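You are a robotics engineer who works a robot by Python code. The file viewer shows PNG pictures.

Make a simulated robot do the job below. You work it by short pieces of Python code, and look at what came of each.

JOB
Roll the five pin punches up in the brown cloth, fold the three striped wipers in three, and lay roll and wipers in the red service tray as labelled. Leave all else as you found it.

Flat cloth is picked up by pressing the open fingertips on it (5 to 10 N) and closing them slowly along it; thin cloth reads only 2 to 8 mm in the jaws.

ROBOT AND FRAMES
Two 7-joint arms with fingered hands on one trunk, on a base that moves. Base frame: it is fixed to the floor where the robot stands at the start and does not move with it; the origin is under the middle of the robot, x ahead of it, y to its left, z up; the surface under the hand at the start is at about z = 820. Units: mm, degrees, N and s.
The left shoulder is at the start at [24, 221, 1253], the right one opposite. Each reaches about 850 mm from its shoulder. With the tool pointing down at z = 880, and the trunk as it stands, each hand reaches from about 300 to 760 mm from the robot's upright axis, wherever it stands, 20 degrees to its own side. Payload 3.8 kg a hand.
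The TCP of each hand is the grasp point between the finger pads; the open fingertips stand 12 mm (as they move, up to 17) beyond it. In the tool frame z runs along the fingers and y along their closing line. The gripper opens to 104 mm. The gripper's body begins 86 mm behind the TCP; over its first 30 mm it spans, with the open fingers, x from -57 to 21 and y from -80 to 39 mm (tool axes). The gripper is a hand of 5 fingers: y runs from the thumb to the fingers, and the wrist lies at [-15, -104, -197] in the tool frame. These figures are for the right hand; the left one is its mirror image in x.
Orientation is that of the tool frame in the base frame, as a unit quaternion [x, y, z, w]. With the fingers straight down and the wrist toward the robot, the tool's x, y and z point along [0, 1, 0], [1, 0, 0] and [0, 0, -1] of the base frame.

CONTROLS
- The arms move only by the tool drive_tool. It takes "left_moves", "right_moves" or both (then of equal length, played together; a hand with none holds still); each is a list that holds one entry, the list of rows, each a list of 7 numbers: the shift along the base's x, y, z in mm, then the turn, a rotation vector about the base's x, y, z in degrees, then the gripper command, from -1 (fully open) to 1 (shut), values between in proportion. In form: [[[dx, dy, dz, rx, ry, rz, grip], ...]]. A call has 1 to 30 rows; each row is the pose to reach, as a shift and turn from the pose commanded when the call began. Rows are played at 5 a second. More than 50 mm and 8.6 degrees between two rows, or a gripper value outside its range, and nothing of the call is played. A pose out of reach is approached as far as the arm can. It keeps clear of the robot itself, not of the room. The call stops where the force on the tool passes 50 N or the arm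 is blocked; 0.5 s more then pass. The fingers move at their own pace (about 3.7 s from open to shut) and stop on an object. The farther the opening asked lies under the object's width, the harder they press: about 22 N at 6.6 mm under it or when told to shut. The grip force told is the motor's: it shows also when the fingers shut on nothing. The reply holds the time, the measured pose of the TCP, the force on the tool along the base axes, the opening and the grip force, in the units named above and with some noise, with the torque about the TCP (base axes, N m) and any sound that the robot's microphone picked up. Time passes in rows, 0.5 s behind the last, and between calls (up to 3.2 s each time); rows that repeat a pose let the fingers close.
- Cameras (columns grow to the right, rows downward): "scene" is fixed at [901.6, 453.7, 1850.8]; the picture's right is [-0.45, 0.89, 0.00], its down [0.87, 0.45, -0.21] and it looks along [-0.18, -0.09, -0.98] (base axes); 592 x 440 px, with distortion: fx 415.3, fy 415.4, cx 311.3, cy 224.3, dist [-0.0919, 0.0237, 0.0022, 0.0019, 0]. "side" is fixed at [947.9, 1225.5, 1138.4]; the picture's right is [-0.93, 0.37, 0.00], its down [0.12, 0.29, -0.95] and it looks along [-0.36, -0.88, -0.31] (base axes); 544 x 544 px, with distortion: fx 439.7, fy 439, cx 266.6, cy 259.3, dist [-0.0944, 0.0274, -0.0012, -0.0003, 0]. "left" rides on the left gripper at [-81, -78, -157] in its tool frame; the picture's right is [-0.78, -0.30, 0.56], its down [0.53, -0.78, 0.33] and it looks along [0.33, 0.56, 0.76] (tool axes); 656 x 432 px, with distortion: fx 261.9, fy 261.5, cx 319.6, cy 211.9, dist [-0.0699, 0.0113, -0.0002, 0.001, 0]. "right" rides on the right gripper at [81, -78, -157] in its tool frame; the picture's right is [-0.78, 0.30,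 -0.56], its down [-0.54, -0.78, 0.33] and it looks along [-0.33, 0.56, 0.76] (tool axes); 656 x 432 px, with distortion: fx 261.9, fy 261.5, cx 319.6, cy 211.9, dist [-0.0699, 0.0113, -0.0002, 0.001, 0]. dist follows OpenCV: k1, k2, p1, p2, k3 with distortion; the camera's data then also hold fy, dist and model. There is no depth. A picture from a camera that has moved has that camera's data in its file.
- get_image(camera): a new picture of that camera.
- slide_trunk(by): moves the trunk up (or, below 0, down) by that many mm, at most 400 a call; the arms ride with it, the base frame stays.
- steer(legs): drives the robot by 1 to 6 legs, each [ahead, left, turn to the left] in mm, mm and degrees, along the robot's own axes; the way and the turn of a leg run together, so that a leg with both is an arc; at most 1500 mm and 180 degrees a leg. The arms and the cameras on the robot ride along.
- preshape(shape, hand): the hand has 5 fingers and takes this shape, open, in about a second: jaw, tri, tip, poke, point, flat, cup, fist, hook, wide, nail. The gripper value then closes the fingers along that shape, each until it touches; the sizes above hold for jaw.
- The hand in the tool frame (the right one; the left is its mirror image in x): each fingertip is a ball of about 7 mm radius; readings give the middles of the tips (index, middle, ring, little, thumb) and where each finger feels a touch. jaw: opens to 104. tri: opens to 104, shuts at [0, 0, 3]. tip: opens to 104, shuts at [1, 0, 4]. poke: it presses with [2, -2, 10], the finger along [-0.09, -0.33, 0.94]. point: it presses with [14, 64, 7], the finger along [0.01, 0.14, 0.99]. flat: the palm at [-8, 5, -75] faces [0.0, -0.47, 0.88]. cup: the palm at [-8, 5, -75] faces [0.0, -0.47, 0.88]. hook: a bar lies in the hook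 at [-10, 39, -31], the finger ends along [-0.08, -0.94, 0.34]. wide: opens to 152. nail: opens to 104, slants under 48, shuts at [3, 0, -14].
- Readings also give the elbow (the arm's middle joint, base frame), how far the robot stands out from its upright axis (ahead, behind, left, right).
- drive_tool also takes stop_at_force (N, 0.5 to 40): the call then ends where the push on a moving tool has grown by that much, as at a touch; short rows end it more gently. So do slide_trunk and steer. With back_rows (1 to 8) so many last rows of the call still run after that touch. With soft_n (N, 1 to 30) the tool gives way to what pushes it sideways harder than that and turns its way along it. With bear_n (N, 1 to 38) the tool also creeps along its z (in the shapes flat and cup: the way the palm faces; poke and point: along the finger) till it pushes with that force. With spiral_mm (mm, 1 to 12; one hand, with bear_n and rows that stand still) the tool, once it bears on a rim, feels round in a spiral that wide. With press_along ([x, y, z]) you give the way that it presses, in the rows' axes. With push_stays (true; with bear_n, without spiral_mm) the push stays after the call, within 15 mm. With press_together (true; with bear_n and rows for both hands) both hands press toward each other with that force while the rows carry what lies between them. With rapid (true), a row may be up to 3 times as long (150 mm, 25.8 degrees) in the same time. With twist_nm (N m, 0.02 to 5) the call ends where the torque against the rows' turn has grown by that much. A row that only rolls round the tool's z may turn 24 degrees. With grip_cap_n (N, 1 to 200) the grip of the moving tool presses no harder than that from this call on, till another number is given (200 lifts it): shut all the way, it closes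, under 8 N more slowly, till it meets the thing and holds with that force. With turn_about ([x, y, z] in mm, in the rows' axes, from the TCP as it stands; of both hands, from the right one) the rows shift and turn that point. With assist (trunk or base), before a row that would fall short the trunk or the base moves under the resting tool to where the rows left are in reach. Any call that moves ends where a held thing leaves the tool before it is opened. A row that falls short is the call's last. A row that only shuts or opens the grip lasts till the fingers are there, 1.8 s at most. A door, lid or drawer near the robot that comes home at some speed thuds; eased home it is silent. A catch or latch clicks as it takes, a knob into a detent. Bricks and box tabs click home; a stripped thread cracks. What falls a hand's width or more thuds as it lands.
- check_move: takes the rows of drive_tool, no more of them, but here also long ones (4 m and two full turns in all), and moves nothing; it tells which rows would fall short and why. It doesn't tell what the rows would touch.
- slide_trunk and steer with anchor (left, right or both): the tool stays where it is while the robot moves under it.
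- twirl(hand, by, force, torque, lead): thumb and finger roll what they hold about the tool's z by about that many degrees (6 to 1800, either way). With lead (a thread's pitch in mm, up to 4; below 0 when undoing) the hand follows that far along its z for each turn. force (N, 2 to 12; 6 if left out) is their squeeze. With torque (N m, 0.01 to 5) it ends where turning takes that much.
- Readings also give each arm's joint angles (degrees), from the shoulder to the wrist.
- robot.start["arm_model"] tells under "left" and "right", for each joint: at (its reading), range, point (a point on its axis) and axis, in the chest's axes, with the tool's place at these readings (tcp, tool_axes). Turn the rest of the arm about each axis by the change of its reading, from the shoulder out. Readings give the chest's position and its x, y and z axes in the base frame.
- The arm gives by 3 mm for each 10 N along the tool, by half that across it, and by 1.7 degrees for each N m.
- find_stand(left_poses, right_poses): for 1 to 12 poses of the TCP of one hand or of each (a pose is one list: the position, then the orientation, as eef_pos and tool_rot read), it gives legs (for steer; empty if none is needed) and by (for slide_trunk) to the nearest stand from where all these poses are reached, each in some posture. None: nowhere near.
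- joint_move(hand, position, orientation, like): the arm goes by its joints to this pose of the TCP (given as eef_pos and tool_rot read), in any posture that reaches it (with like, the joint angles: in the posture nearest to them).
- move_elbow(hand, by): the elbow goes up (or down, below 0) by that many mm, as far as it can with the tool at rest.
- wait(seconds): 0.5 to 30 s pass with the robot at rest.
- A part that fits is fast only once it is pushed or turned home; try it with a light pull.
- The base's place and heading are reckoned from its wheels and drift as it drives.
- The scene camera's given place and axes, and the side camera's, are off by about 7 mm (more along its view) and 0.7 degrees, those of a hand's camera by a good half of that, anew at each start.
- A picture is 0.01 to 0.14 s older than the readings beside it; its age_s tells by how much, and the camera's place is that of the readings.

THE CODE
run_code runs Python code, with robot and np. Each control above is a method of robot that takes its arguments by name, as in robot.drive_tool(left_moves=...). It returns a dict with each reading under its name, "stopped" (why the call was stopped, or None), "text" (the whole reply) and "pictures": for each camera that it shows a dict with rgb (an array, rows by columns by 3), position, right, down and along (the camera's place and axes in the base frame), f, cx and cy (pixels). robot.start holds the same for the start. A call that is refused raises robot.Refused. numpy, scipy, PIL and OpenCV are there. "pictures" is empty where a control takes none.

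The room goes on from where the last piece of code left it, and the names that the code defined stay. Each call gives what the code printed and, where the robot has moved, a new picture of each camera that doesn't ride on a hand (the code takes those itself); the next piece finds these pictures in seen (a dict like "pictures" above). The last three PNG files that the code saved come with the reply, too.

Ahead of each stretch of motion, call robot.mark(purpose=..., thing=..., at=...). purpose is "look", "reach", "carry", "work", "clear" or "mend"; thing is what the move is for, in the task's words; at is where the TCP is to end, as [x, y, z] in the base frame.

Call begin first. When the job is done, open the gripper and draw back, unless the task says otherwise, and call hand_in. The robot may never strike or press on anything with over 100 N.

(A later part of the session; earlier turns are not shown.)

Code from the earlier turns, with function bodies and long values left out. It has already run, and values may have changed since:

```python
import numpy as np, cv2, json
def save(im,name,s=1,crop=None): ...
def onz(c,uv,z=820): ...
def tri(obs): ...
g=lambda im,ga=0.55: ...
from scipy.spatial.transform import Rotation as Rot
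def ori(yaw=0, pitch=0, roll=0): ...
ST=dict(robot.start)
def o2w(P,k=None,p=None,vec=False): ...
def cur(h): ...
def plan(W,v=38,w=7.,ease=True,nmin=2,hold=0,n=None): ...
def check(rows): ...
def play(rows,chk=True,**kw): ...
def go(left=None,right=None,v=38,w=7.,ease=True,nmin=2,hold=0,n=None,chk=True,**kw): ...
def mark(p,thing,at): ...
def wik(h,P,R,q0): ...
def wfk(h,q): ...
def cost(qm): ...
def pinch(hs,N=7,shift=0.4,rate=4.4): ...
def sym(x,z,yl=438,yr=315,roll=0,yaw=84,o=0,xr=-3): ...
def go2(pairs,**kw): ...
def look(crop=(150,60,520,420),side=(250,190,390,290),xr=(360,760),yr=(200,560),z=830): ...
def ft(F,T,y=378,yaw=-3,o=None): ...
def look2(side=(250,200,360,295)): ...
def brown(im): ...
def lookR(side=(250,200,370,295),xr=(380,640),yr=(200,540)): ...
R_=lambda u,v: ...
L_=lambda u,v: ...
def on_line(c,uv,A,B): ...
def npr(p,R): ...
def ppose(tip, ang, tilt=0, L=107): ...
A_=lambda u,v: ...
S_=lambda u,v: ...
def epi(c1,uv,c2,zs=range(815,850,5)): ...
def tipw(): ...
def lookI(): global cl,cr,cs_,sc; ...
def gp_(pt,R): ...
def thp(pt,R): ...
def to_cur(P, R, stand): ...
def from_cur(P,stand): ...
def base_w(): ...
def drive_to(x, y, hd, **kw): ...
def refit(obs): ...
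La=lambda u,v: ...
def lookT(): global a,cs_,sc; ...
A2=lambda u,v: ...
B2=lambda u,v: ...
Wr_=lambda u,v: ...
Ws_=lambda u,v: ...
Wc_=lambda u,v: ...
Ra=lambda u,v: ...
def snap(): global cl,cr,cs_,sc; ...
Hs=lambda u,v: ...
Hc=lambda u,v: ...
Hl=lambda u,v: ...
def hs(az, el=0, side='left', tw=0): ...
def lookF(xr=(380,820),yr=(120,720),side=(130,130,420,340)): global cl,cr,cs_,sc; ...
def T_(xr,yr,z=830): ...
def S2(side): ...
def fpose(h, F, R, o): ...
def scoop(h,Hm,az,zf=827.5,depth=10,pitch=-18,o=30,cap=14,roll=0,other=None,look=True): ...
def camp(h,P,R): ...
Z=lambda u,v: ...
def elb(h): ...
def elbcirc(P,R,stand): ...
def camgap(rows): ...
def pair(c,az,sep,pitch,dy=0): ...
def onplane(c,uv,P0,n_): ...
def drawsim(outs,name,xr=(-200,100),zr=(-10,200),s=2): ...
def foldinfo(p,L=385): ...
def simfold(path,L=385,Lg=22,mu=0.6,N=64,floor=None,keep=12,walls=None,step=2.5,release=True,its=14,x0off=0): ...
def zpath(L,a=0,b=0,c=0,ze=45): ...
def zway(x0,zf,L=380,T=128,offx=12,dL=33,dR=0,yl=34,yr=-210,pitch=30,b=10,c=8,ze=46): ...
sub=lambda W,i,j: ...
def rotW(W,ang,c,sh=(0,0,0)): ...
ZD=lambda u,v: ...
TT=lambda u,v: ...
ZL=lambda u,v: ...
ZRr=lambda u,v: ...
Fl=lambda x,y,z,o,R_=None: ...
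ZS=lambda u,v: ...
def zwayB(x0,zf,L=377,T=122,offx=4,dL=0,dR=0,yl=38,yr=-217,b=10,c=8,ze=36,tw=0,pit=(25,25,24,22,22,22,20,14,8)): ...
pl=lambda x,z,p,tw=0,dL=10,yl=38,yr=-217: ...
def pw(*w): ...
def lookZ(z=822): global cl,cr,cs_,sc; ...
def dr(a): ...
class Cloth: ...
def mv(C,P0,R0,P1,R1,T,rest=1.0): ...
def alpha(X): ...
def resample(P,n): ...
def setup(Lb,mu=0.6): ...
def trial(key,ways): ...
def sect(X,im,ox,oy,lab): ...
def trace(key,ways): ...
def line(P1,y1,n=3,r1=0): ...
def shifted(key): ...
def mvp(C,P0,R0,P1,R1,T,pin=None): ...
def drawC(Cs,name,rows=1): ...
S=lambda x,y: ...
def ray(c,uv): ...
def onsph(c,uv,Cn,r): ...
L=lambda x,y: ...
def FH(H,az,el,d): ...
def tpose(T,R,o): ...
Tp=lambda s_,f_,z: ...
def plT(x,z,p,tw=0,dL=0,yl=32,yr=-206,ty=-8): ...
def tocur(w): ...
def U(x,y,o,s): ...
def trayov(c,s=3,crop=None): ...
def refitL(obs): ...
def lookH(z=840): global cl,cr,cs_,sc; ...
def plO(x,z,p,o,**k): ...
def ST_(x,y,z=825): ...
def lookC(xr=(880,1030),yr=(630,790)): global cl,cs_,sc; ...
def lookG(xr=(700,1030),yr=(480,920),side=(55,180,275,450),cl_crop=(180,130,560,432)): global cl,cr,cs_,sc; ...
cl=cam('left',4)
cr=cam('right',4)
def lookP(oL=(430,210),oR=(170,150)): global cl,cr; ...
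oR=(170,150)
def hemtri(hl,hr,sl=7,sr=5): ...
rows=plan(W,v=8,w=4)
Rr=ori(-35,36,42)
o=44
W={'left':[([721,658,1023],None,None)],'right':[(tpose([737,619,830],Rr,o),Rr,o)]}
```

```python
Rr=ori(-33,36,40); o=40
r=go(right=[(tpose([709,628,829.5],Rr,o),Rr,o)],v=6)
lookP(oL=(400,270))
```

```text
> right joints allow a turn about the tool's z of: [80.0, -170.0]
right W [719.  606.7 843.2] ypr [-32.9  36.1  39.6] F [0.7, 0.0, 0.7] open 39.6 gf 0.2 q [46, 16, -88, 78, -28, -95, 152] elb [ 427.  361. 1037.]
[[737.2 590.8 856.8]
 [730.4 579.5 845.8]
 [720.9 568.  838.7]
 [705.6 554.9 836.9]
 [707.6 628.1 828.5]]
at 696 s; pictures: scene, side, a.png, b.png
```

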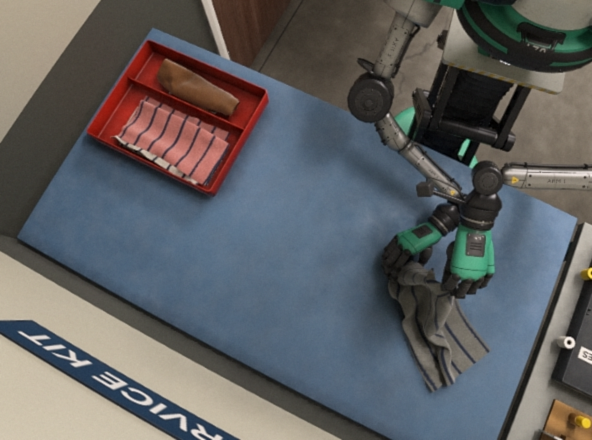

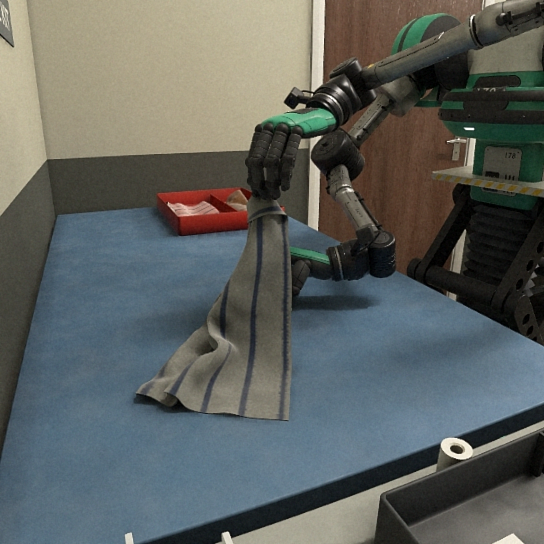

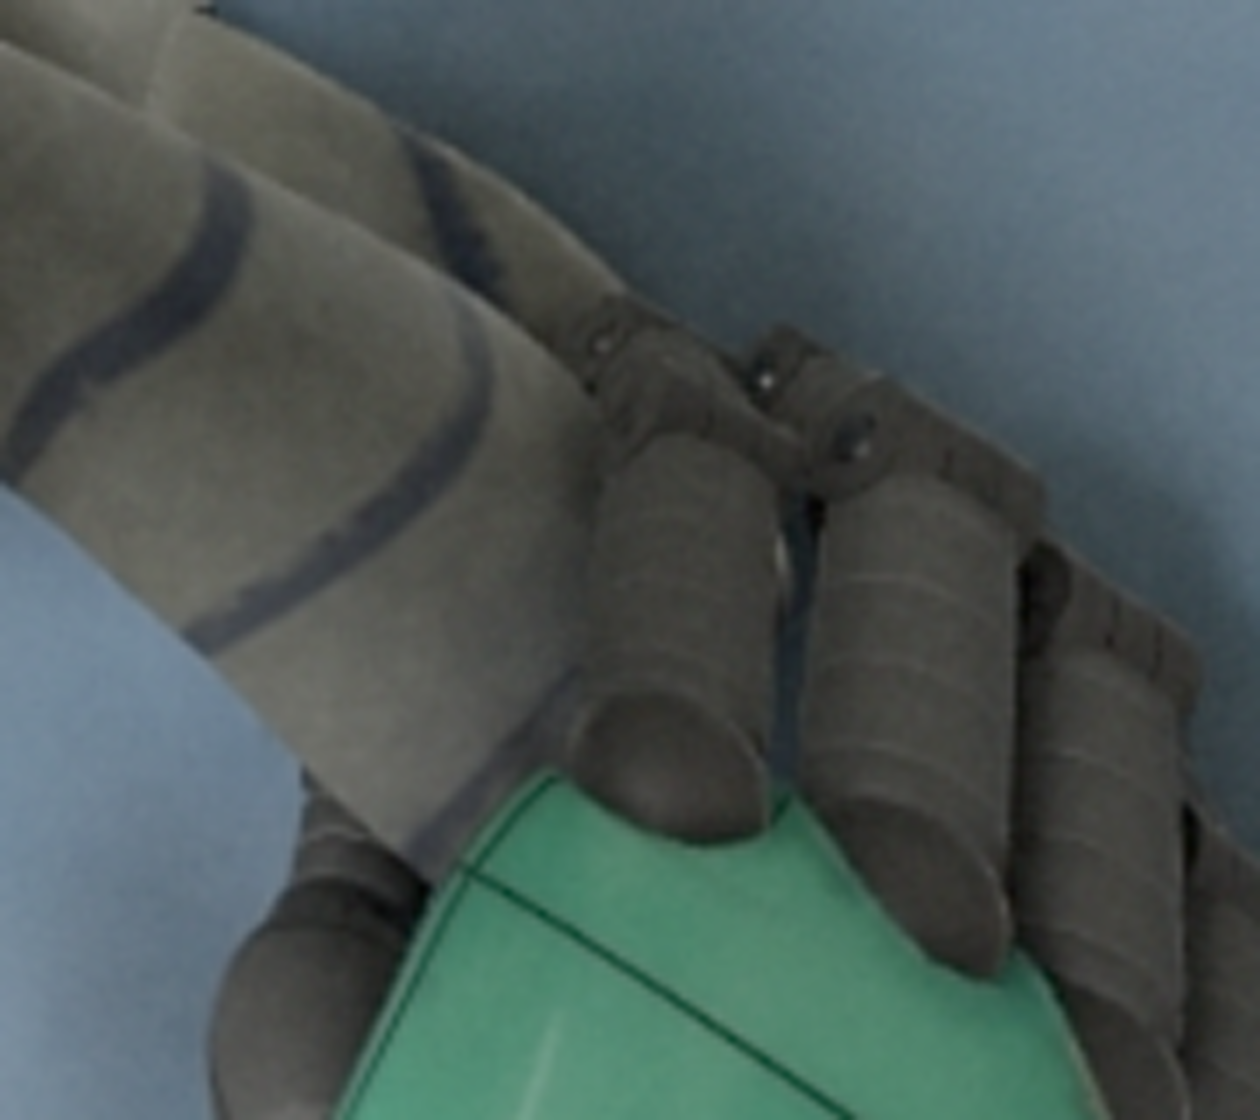

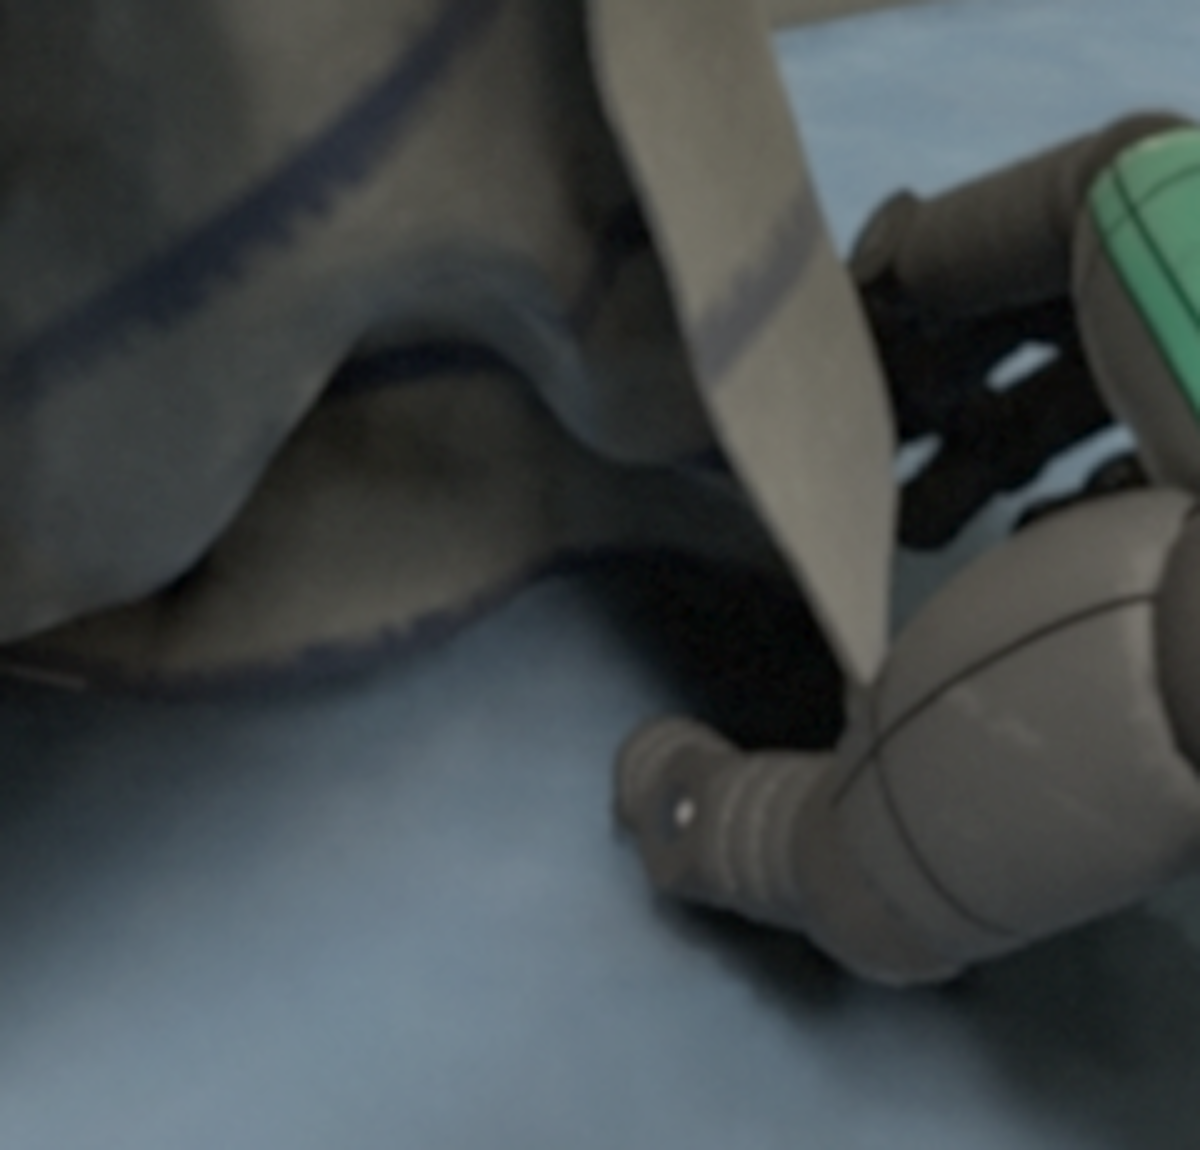

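```python
Rr=ori(-36,36,40); o=54
r=go(left=[([737,655,1022],None,None)],right=[(tpose([704,629,829.5],Rr,o),Rr,o)],n=5,ease=False,hold=1)
lookP(oL=(400,270))
```

```text
> left joints allow a turn about the tool's z of: [70.0, -90.0]
  > right joints allow a turn about the tool's z of: [70.0, -170.0]
left W [ 736.2  654.5 1021.9] ypr [19.9 19.9  0.1] F [0.6, -0.5, 0.7] open 6.5 gf 21.6 q [98, 11, -108, 91, 36, -80, 103] elb [ 423.  893. 1265.]
right W [716.5 602.4 847.6] ypr [-36.2  35.7  40.3] F [0.8, 0.2, 0.7] open 53.6 gf 0.1 q [45, 16, -87, 78, -28, -98, 152] elb [ 425.  365. 1036.]
[[736.7 579.9 864.3]
 [729.9 569.2 853.4]
 [719.2 559.1 845. ]
 [702.6 547.3 843. ]
 [704.  629.5 829.9]]
at 698 s; pictures: scene, side, a.png, b.png
```

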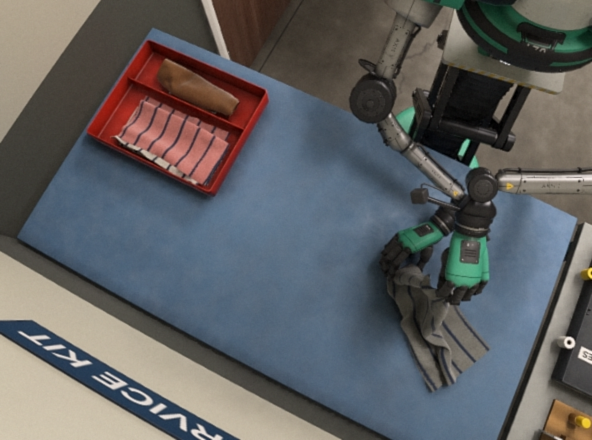

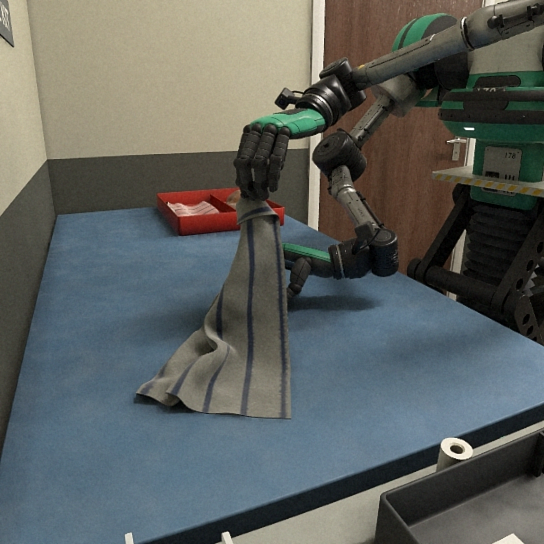

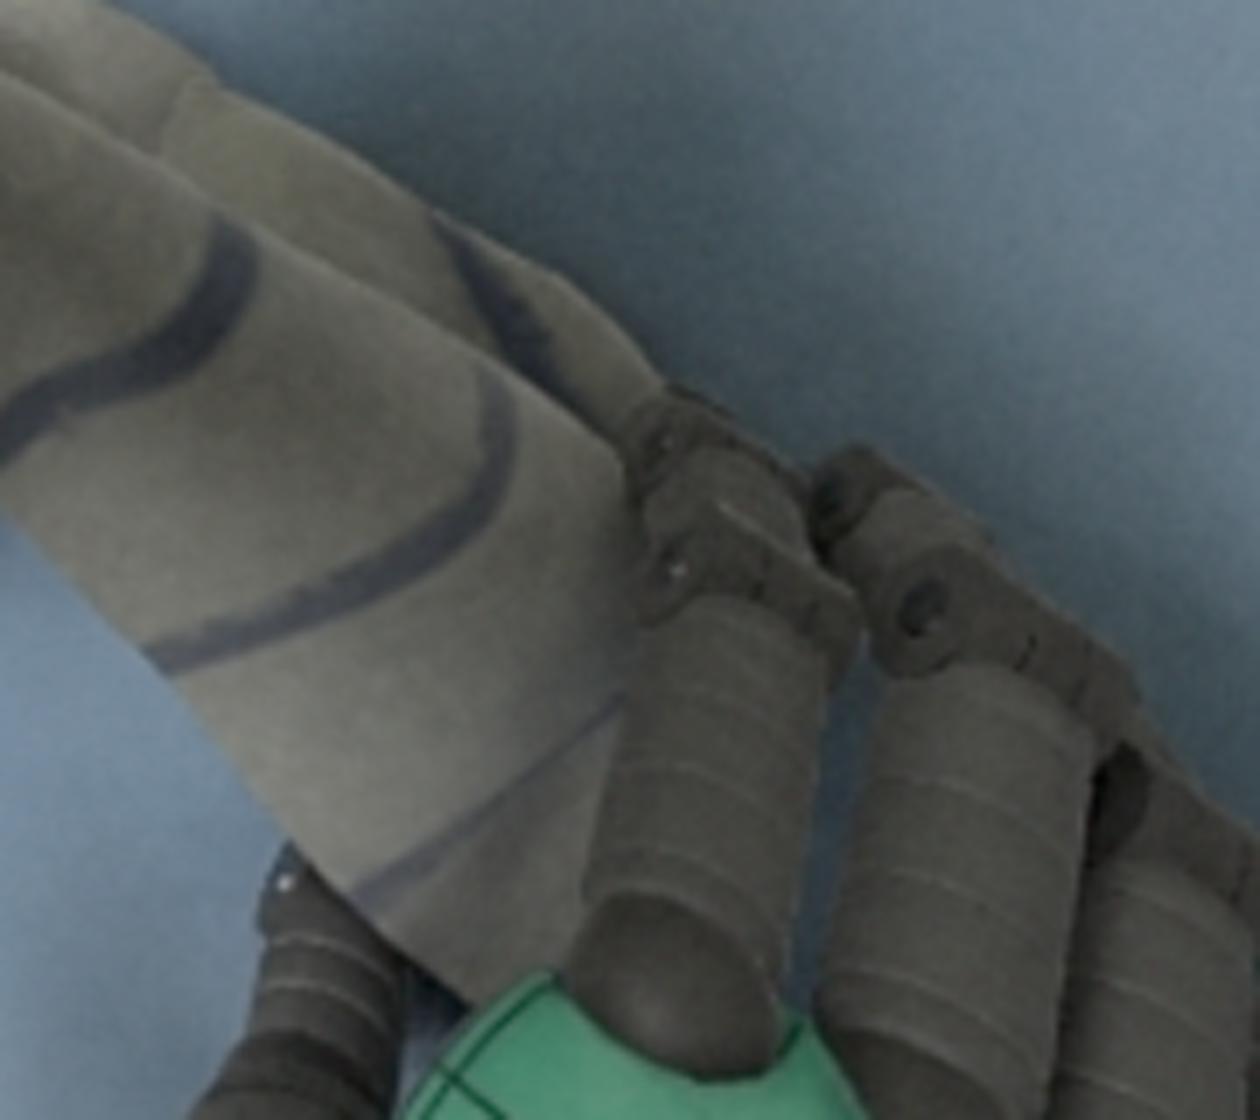

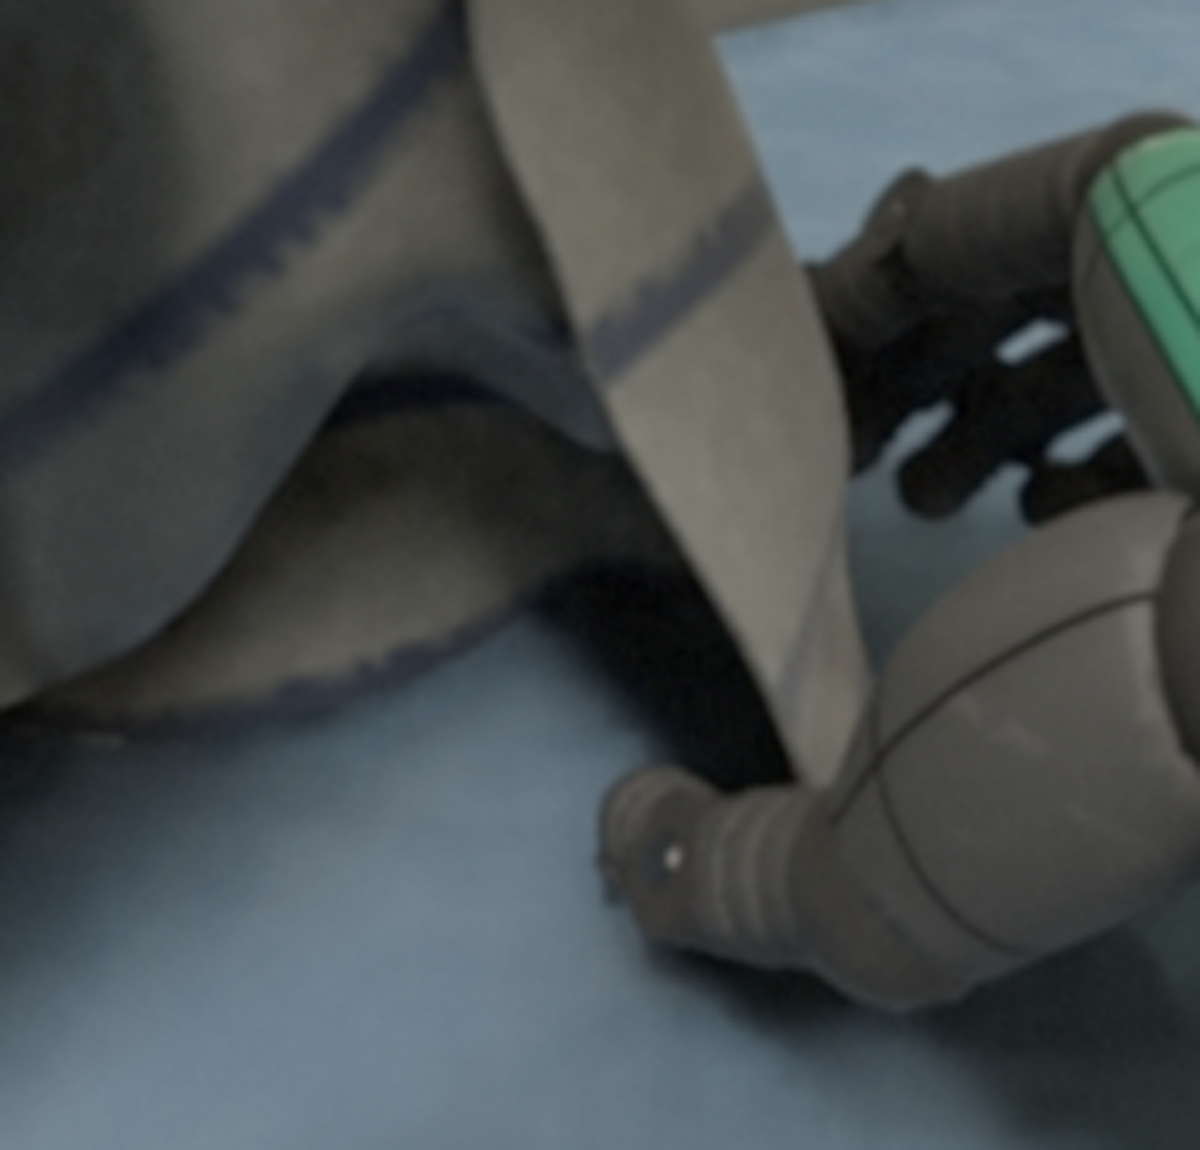

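```python
oL=(400,270)
hemtri([(155,662),(250,785),(345,895),(400,950),(470,1005)],[(597,372),(650,495),(715,605),(778,715),(805,785),(830,850),(860,900)])
for a_,b_ in [((155,662),(597,372)),((345,895),(778,715)),((622,700),(842,510)),((490,495),(772,195))]:
    print(tri([(cl,U(*a_,oL,7)),(cr,U(*b_,oR,5))]))
```

```text
(155, 662) (np.float64(0.07), array([700.4, 635.2, 896.9]))
(250, 785) (np.float64(0.07), array([690.6, 631.5, 876.7]))
(345, 895) (np.float64(0.020000000000000004), array([681.7, 627.1, 856.5]))
(400, 950) (np.float64(0.04000000000000001), array([677.5, 625.1, 842.4]))
(470, 1005) (np.float64(9.54), array([674.4, 620.7, 831.6]))
(array([700.7, 634.9, 900. ]), [array([-1.3, -1.4]), array([2.5, 1. ])])
(array([682.4, 626.8, 860.2]), [array([-1. , -1.5]), array([2.1, 0.8])])
(array([706.6, 591.8, 859.2]), [array([-1.7, -2. ]), array([2.4, 0.9])])
(array([718.5, 593.6, 903.7]), [array([-1.9, -1.8]), array([2.5, 1. ])])
at 698 s; pictures: none, as the robot has not moved
```

```python
Rr=ori(-40,36,40); o=46
W={'left':[([737,655,1022],ori(24,20),None),([737,655,1022],ori(28,20),None)],'right':[(tpose([688,615,830],ori(-38,36,40),52),ori(-38,36,40),52),(tpose([674,598,830],Rr,o),Rr,o)]}
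rows=plan(W,v=7,w=4)
print(len(rows['right']),check(rows),camgap(rows))
r=play(rows)
lookP(oL=(400,270))
```

```text
8 every row is in reach (array([250., 251., 253., 254., 255., 257., 258., 259.]), array([184., 186., 188., 191., 194., 197., 201., 202.]))
  > left joints allow a turn about the tool's z of: [80.0, -70.0]
  > right joints allow a turn about the tool's z of: [70.0, -180.0]
left W [ 737.2  654.8 1022.4] ypr [28.1 20.  -0.1] F [0.6, -0.6, 0.6] open 6.5 gf 22.4 q [98, 6, -108, 86, 40, -86, 108] elb [ 428.  871. 1264.]
right W [682.9 573.9 844.5] ypr [-40.1  36.   39.8] F [0.8, 0.1, 0.8] open 46.1 gf 0.0 q [34, 18, -77, 84, -39, -101, 147] elb [ 387.  344. 1006.]
[[700.3 553.8 859.7]
 [691.2 543.  848.3]
 [680.7 533.8 840.8]
 [663.7 522.2 838.8]
 [673.9 597.7 828.4]]
at 700 s; pictures: scene, side, a.png, b.png
```

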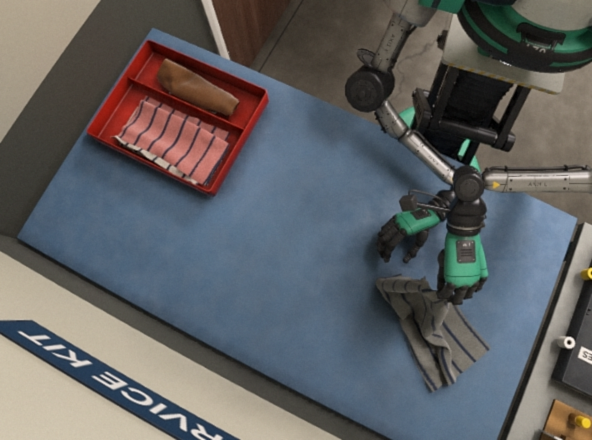

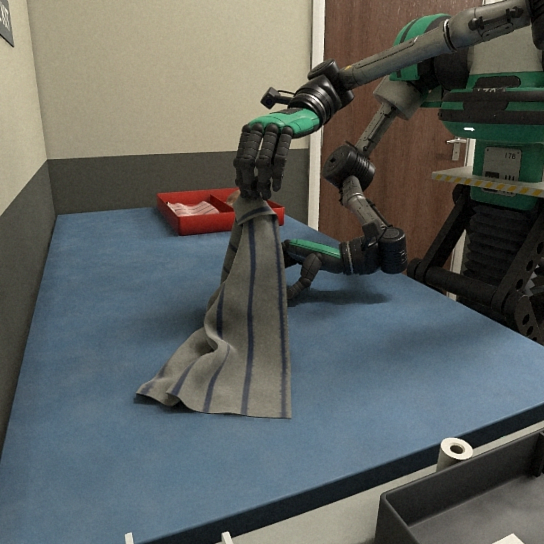

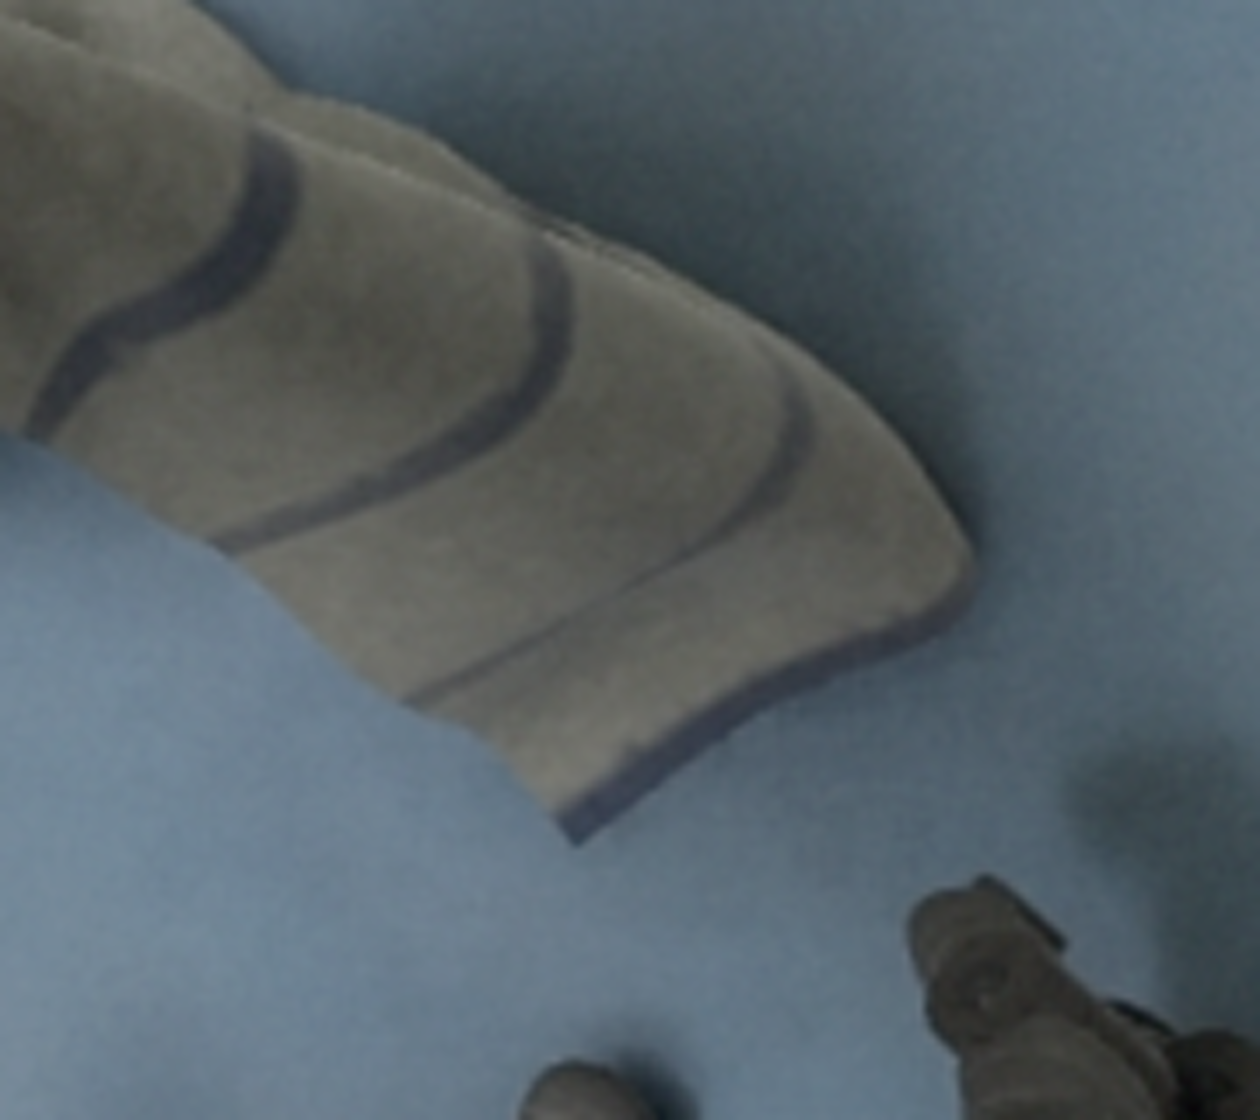

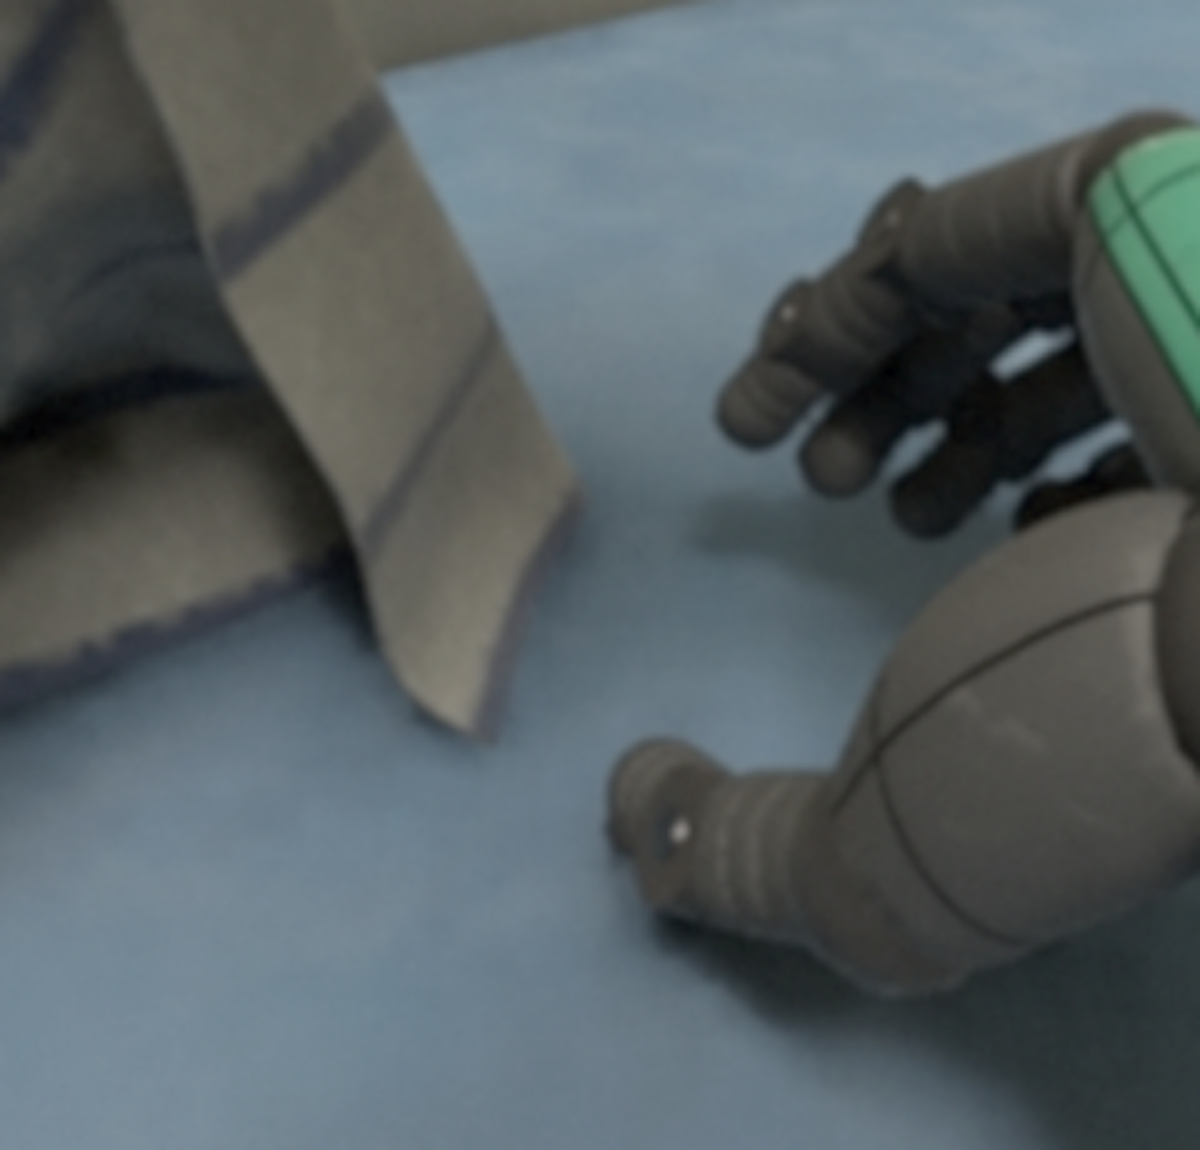

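```python
oL=(400,270)
print('hem'); hemtri([(577,847),(540,800),(500,755),(465,728),(408,703),(300,620),(222,547)],[(493,742),(450,728),(410,695),(385,650),(365,565),(325,470),(270,380),(218,275)])
print('edge B'); hemtri([(650,790),(730,738),(810,690),(900,655),(972,590)],[(493,742),(510,680),(530,615),(560,565),(585,510)])
print('s6'); hemtri([(560,622),(700,548),(780,485)],[(365,560),(420,440),(490,340)])
print(tri([(cl,U(577,847,oL,7)),(cr,U(493,742,oR,5))]))
print(tri([(cl,U(965,945,oL,7)),(cr,U(755,410,oR,5))]))
```

```text
hem
(577, 847) (np.float64(22.229999999999997), array([705.2, 603.5, 818.3]))
(540, 800) (np.float64(0.030000000000000006), array([708.2, 606.1, 819.1]))
(500, 755) (np.float64(0.06000000000000001), array([712.5, 610.4, 822.8]))
(465, 728) (np.float64(0.030000000000000006), array([714.4, 613.6, 829. ]))
(408, 703) (np.float64(0.030000000000000006), array([713.9, 616.6, 844.7]))
(300, 620) (np.float64(0.030000000000000006), array([716.6, 620.9, 875.7]))
(222, 547) (np.float64(0.030000000000000006), array([720.5, 624.8, 892.9]))
edge B
(650, 790) (np.float64(0.0), array([708.8, 587.2, 843.8]))
(730, 738) (np.float64(0.0), array([717.1, 578.6, 840.1]))
(810, 690) (np.float64(0.35000000000000003), array([725.4, 570.4, 835.2]))
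(900, 655) (np.float64(10.94), array([734. , 562.3, 826.8]))
(972, 590) (np.float64(8.12), array([745.2, 554.3, 817.6]))
s6
(560, 622) (np.float64(0.010000000000000002), array([721.1, 590.2, 874.8]))
(700, 548) (np.float64(11.59), array([734.9, 577.7, 866.9]))
(780, 485) (np.float64(19.8), array([745.5, 570.2, 860.2]))
(array([705.2, 603.5, 818.3]), [array([-2.2, -2.5]), array([3.3, 0.5])])
(array([698.2, 554.7, 858.9]), [array([-1.7, -2. ]), array([1.8, 0.3])])
at 700 s; pictures: none, as the robot has not moved
```

```python
print([np.round(onz(cl,U(*p,oL,7),818),1) for p in [(577,847),(730,738),(900,655),(972,590)]])
E=np.array([715,614,828.]); u_=np.array([.643,-.766,0]); n_=np.array([.766,.643,0])
Rr=ori(-50,36,44); o=56
Rm=ori(-45,36,42)
W={'right':[(tpose([682,622,831],Rm,51),Rm,51),(tpose(E+13*n_-26*u_,Rr,o),Rr,o),(tpose(E+14*n_-10*u_,Rr,o),Rr,o),(tpose(E+14*n_+15*u_,Rr,o),Rr,o)]}
rows=plan(W,v=8,w=4)
print(len(rows['right']),check(rows),camgap(rows))
P0,R0=cur('right')
for rw in rows['right']:
    P=P0+o2w(rw[:3],vec=True); Rk=Rot.from_rotvec(np.radians(o2w(rw[3:6],vec=True)))*R0
    T=P+Rk.apply([0,-7-o/2,3]); I=P+Rk.apply([6,7+o/2,4])
    print(T,np.round([(T-E)@u_,(T-E)@n_]),I,np.round([(I-E)@u_,(I-E)@n_]))
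print(wik('right',W['right'][-1][0],Rr,ST['right_joint angles'])[:2],camp('right',W['right'][-1][0],Rr))
```

```text
[array([703.4, 601.7, 818. ]), array([720.7, 582.5, 818. ]), array([734.5, 562. , 818. ]), array([743.9, 553.1, 818. ])]
14 every row is in reach (array([262., 265., 269., 272., 276., 279., 282., 282., 277., 271., 267., 262., 258., 257.]), array([201., 197., 194., 191., 188., 187., 185., 184., 185., 187., 188., 190., 192., 193.]))
[672.6 605.1 827.3] [-20. -38.] [702.1 551.6 862.1] [ 39. -50.]
[675.  612.6 828.6] [-25. -32.] [702.8 558.  863.2] [ 35. -45.]
[678.5 619.8 829.6] [-28. -24.] [704.4 564.2 863.8] [ 31. -40.]
[682.6 626.  829.9] [-30. -17.] [706.7 569.3 863.8] [ 29. -35.]
[688.5 632.  829.5] [-31.  -9.] [711.2 574.7 863.2] [ 28. -28.]
[695.9 637.5 828.7] [-30.   1.] [717.1 579.5 862.2] [ 28. -21.]
[703.5 641.3 828.1] [-28.   9.] [723.2 582.7 861.4] [ 29. -14.]
[709.9 641.8 828. ] [-25.  14.] [728.5 582.8 861.2] [ 33. -10.]
[715.  636.4 828. ] [-17.  14.] [733.7 577.4 861.2] [40. -9.]
[720.  629.9 828. ] [-9. 14.] [738.6 570.8 861.2] [ 48. -10.]
[724.8 624.4 828. ] [-2. 14.] [743.5 565.3 861.2] [ 56. -10.]
[729.6 618.7 828. ] [ 6. 14.] [748.2 559.7 861.2] [ 63. -10.]
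[733.8 613.5 828. ] [13. 14.] [752.5 554.4 861.2] [ 70. -10.]
[735.4 611.5 828. ] [15. 14.] [754.  552.4 861.2] [ 72. -10.]
(array([ 39. ,   5.8, -71.4,  62.7, -37.2, -99. , 153.6]), np.float64(0.3779782384517865)) [641.8 701.1 959.2]
at 700 s; pictures: scene, side
```

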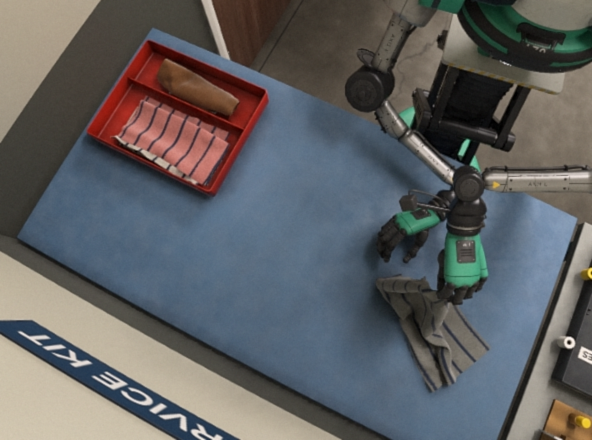

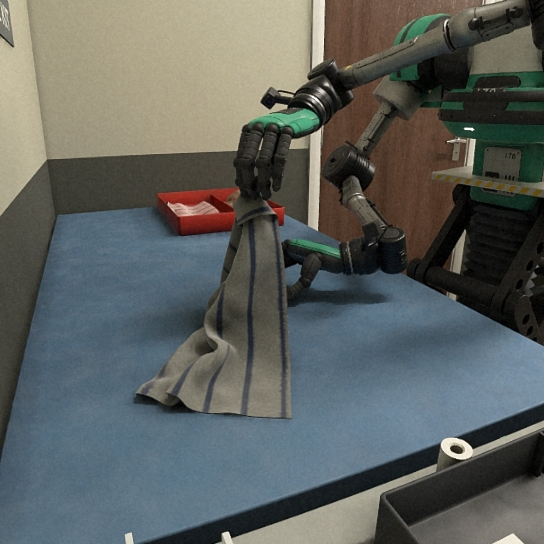

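```python
for p in [(408,703),(560,622),(700,548),(780,485),(805,430)]:
    for z in (848,860):
        Q=onz(cl,U(*p,oL,7),z); print(p,z,np.round([(Q-E)@u_,(Q-E)@n_]),end=' | ')
    print()
Rr=ori(-57,36,44); o=56
Rm=ori(-48,36,42)
W={'right':[(tpose([684,624,831],Rm,51),Rm,51),(tpose(E+13*n_-26*u_,Rr,o),Rr,o),(tpose(E+14*n_-10*u_,Rr,o),Rr,o),(tpose(E+14*n_+15*u_,Rr,o),Rr,o)]}
rows=plan(W,v=8,w=4)
t=check(rows); print(len(rows['right']),t,camgap(rows))
if t.startswith('every'):
    mark('reach','grey striped wiper second corner',W['right'][-1][0])
    r=play(rows)
    lookP(oL=(400,270))
```

```text
(408, 703) 848 [-2. -0.] | (408, 703) 860 [-1. -4.] | 
(560, 622) 848 [21. -2.] | (560, 622) 860 [21. -6.] | 
(700, 548) 848 [41. -4.] | (700, 548) 860 [41. -8.] | 
(780, 485) 848 [54. -4.] | (780, 485) 860 [54. -7.] | 
(805, 430) 848 [61.  0.] | (805, 430) 860 [60. -4.] | 
13 every row is in reach (array([262., 266., 271., 275., 281., 286., 288., 285., 279., 274., 269., 265., 264.]), array([201., 197., 193., 190., 188., 186., 185., 186., 187., 188., 190., 192., 193.]))
  > right joints allow a turn about the tool's z of: [30.0, -200.0]
right W [736.4 580.9 845.3] ypr [-56.5  36.4  44.3] F [0.8, 0.3, 0.7] open 55.4 gf 0.0 q [39, -1, -67, 54, -40, -102, 155] elb [ 396.  441. 1020.]
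[[745.9 550.8 862.2]
 [735.8 545.5 849.9]
 [723.3 537.9 840.6]
 [705.  532.3 838.4]
 [735.1 613.9 827.5]]
at 703 s; pictures: scene, side, a.png, b.png
```

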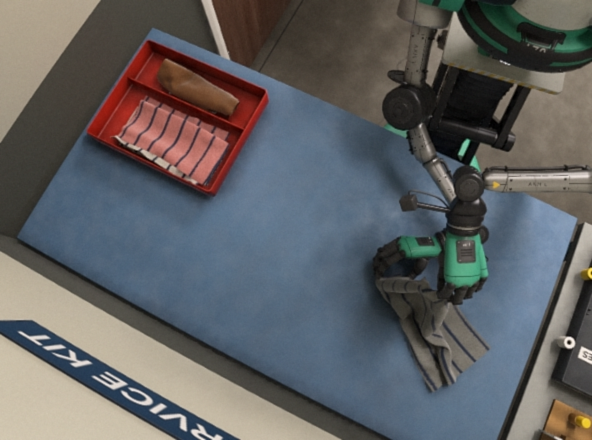

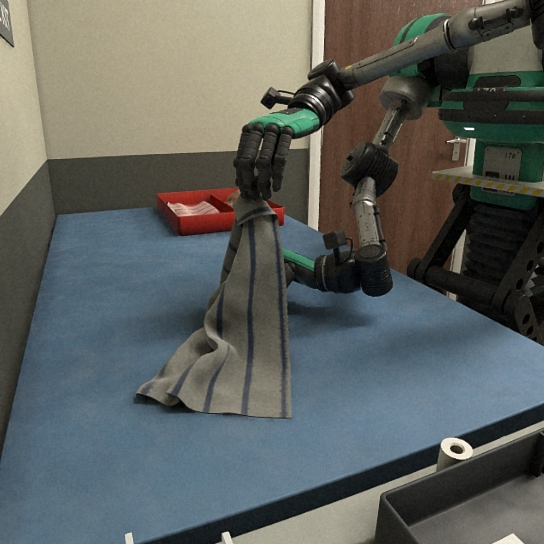

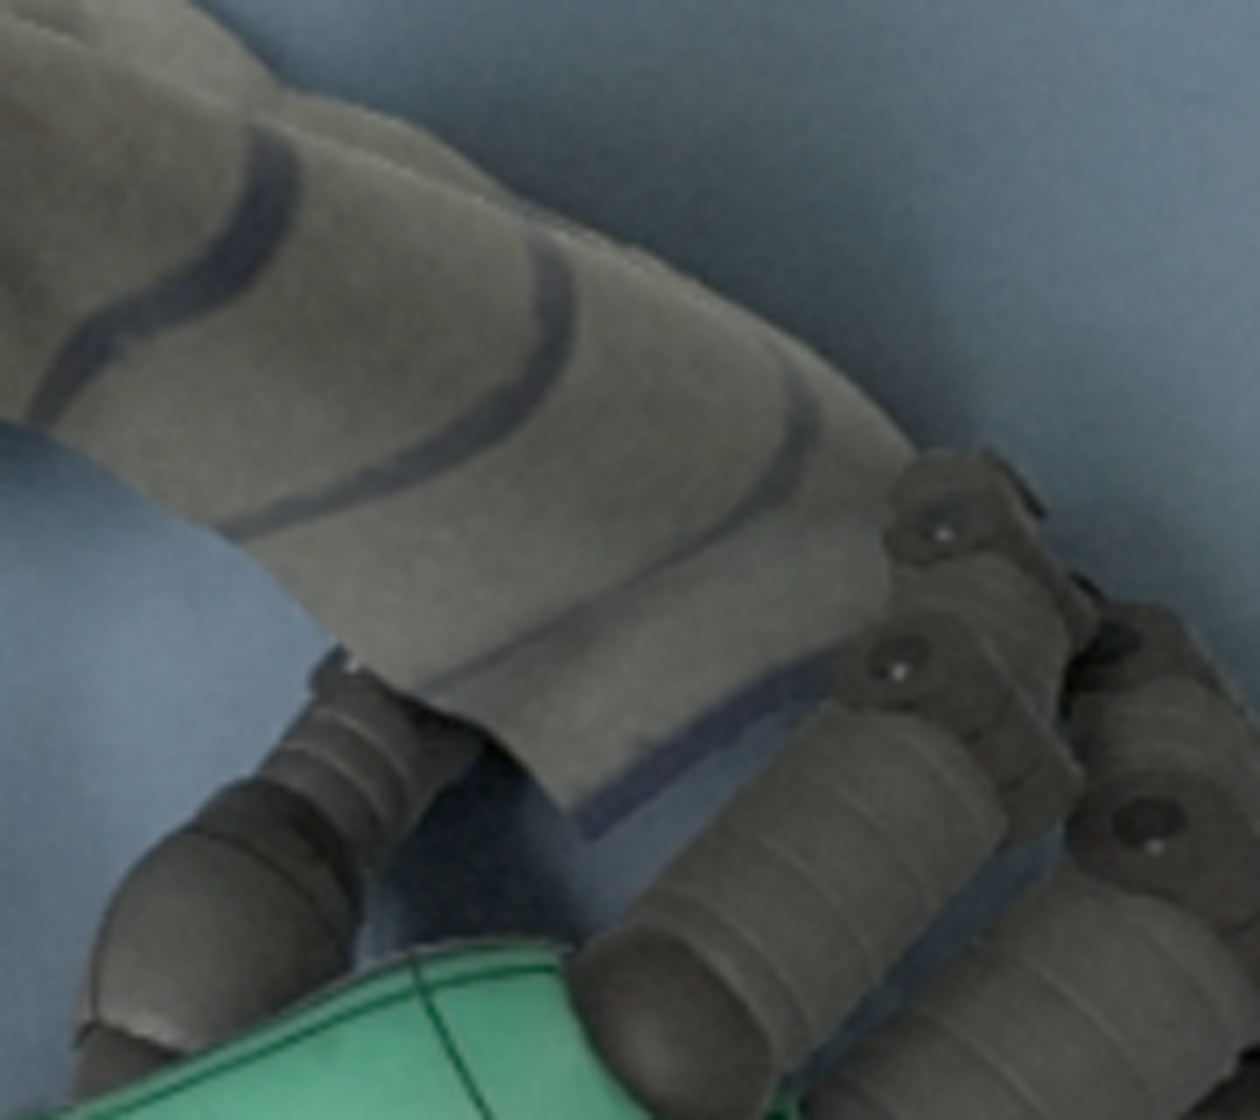

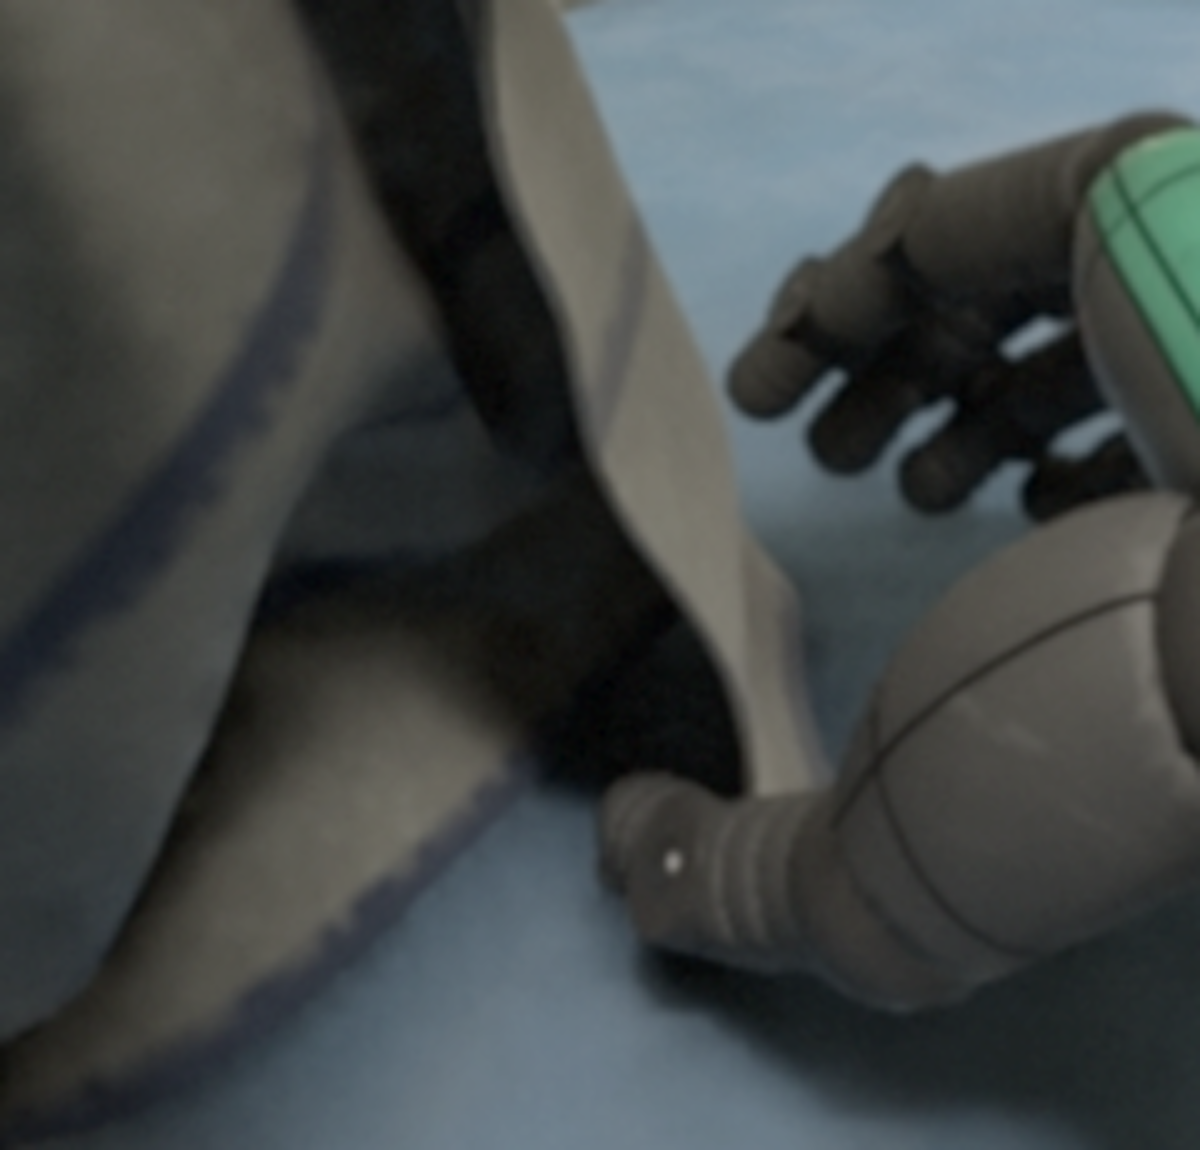

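```python
R1=ori(-57,36,36); R2=ori(-57,35,25)
W={'right':[(tpose([728,604.5,829],R1,30),R1,30),(tpose([722,597,831],R2,0),R2,0)]}
rows=plan(W,n=12,ease=False,hold=3)
t=check(rows); print(t, W['right'][-1][0])
for k,v in dict(index=[6,7,4],middle=[-11,7,4],ring=[-27,8,0],little=[-42,10,-12]).items(): print(k,W['right'][-1][0]+R2.apply(v))
if t.startswith('every'):
    r=play(rows,grip_cap_n=14)
    print(r['stopped'],ST['right_fingertips'])
    lookP(oL=(400,270))
```

```text
every row is in reach [721.9 592.1 836.9]
index [730.6 588.2 840.1]
middle [717.6 579.8 832.9]
ring [703.3 572.3 829.6]
little [685.2 566.7 833.2]
  > left_mean force: [0.5, -0.51, 0.11]
  > right_mean force: [0.97, 0.09, 0.76]
  > right joints allow a turn about the tool's z of: [40.0, -170.0]
right W [722.2 592.4 836.7] ypr [-57.2  34.9  24.9] F [1.0, 0.0, 0.8] open 6.8 gf 13.5 q [48, -2, -80, 51, -17, -108, 143] elb [ 423.  458. 1049.]
None [[6.6, 9.0, 4.4], [-11.1, 9.6, 2.5], [-28.4, 5.0, 0.1], [-42.3, 7.1, -11.9], [1.4, -3.8, 0.4]]
[[732.  587.  840.9]
 [717.6 578.4 835.1]
 [701.8 574.3 827.2]
 [684.5 569.3 831.4]
 [722.6 596.1 835. ]]
at 707 s; pictures: scene, side, a.png, b.png
```

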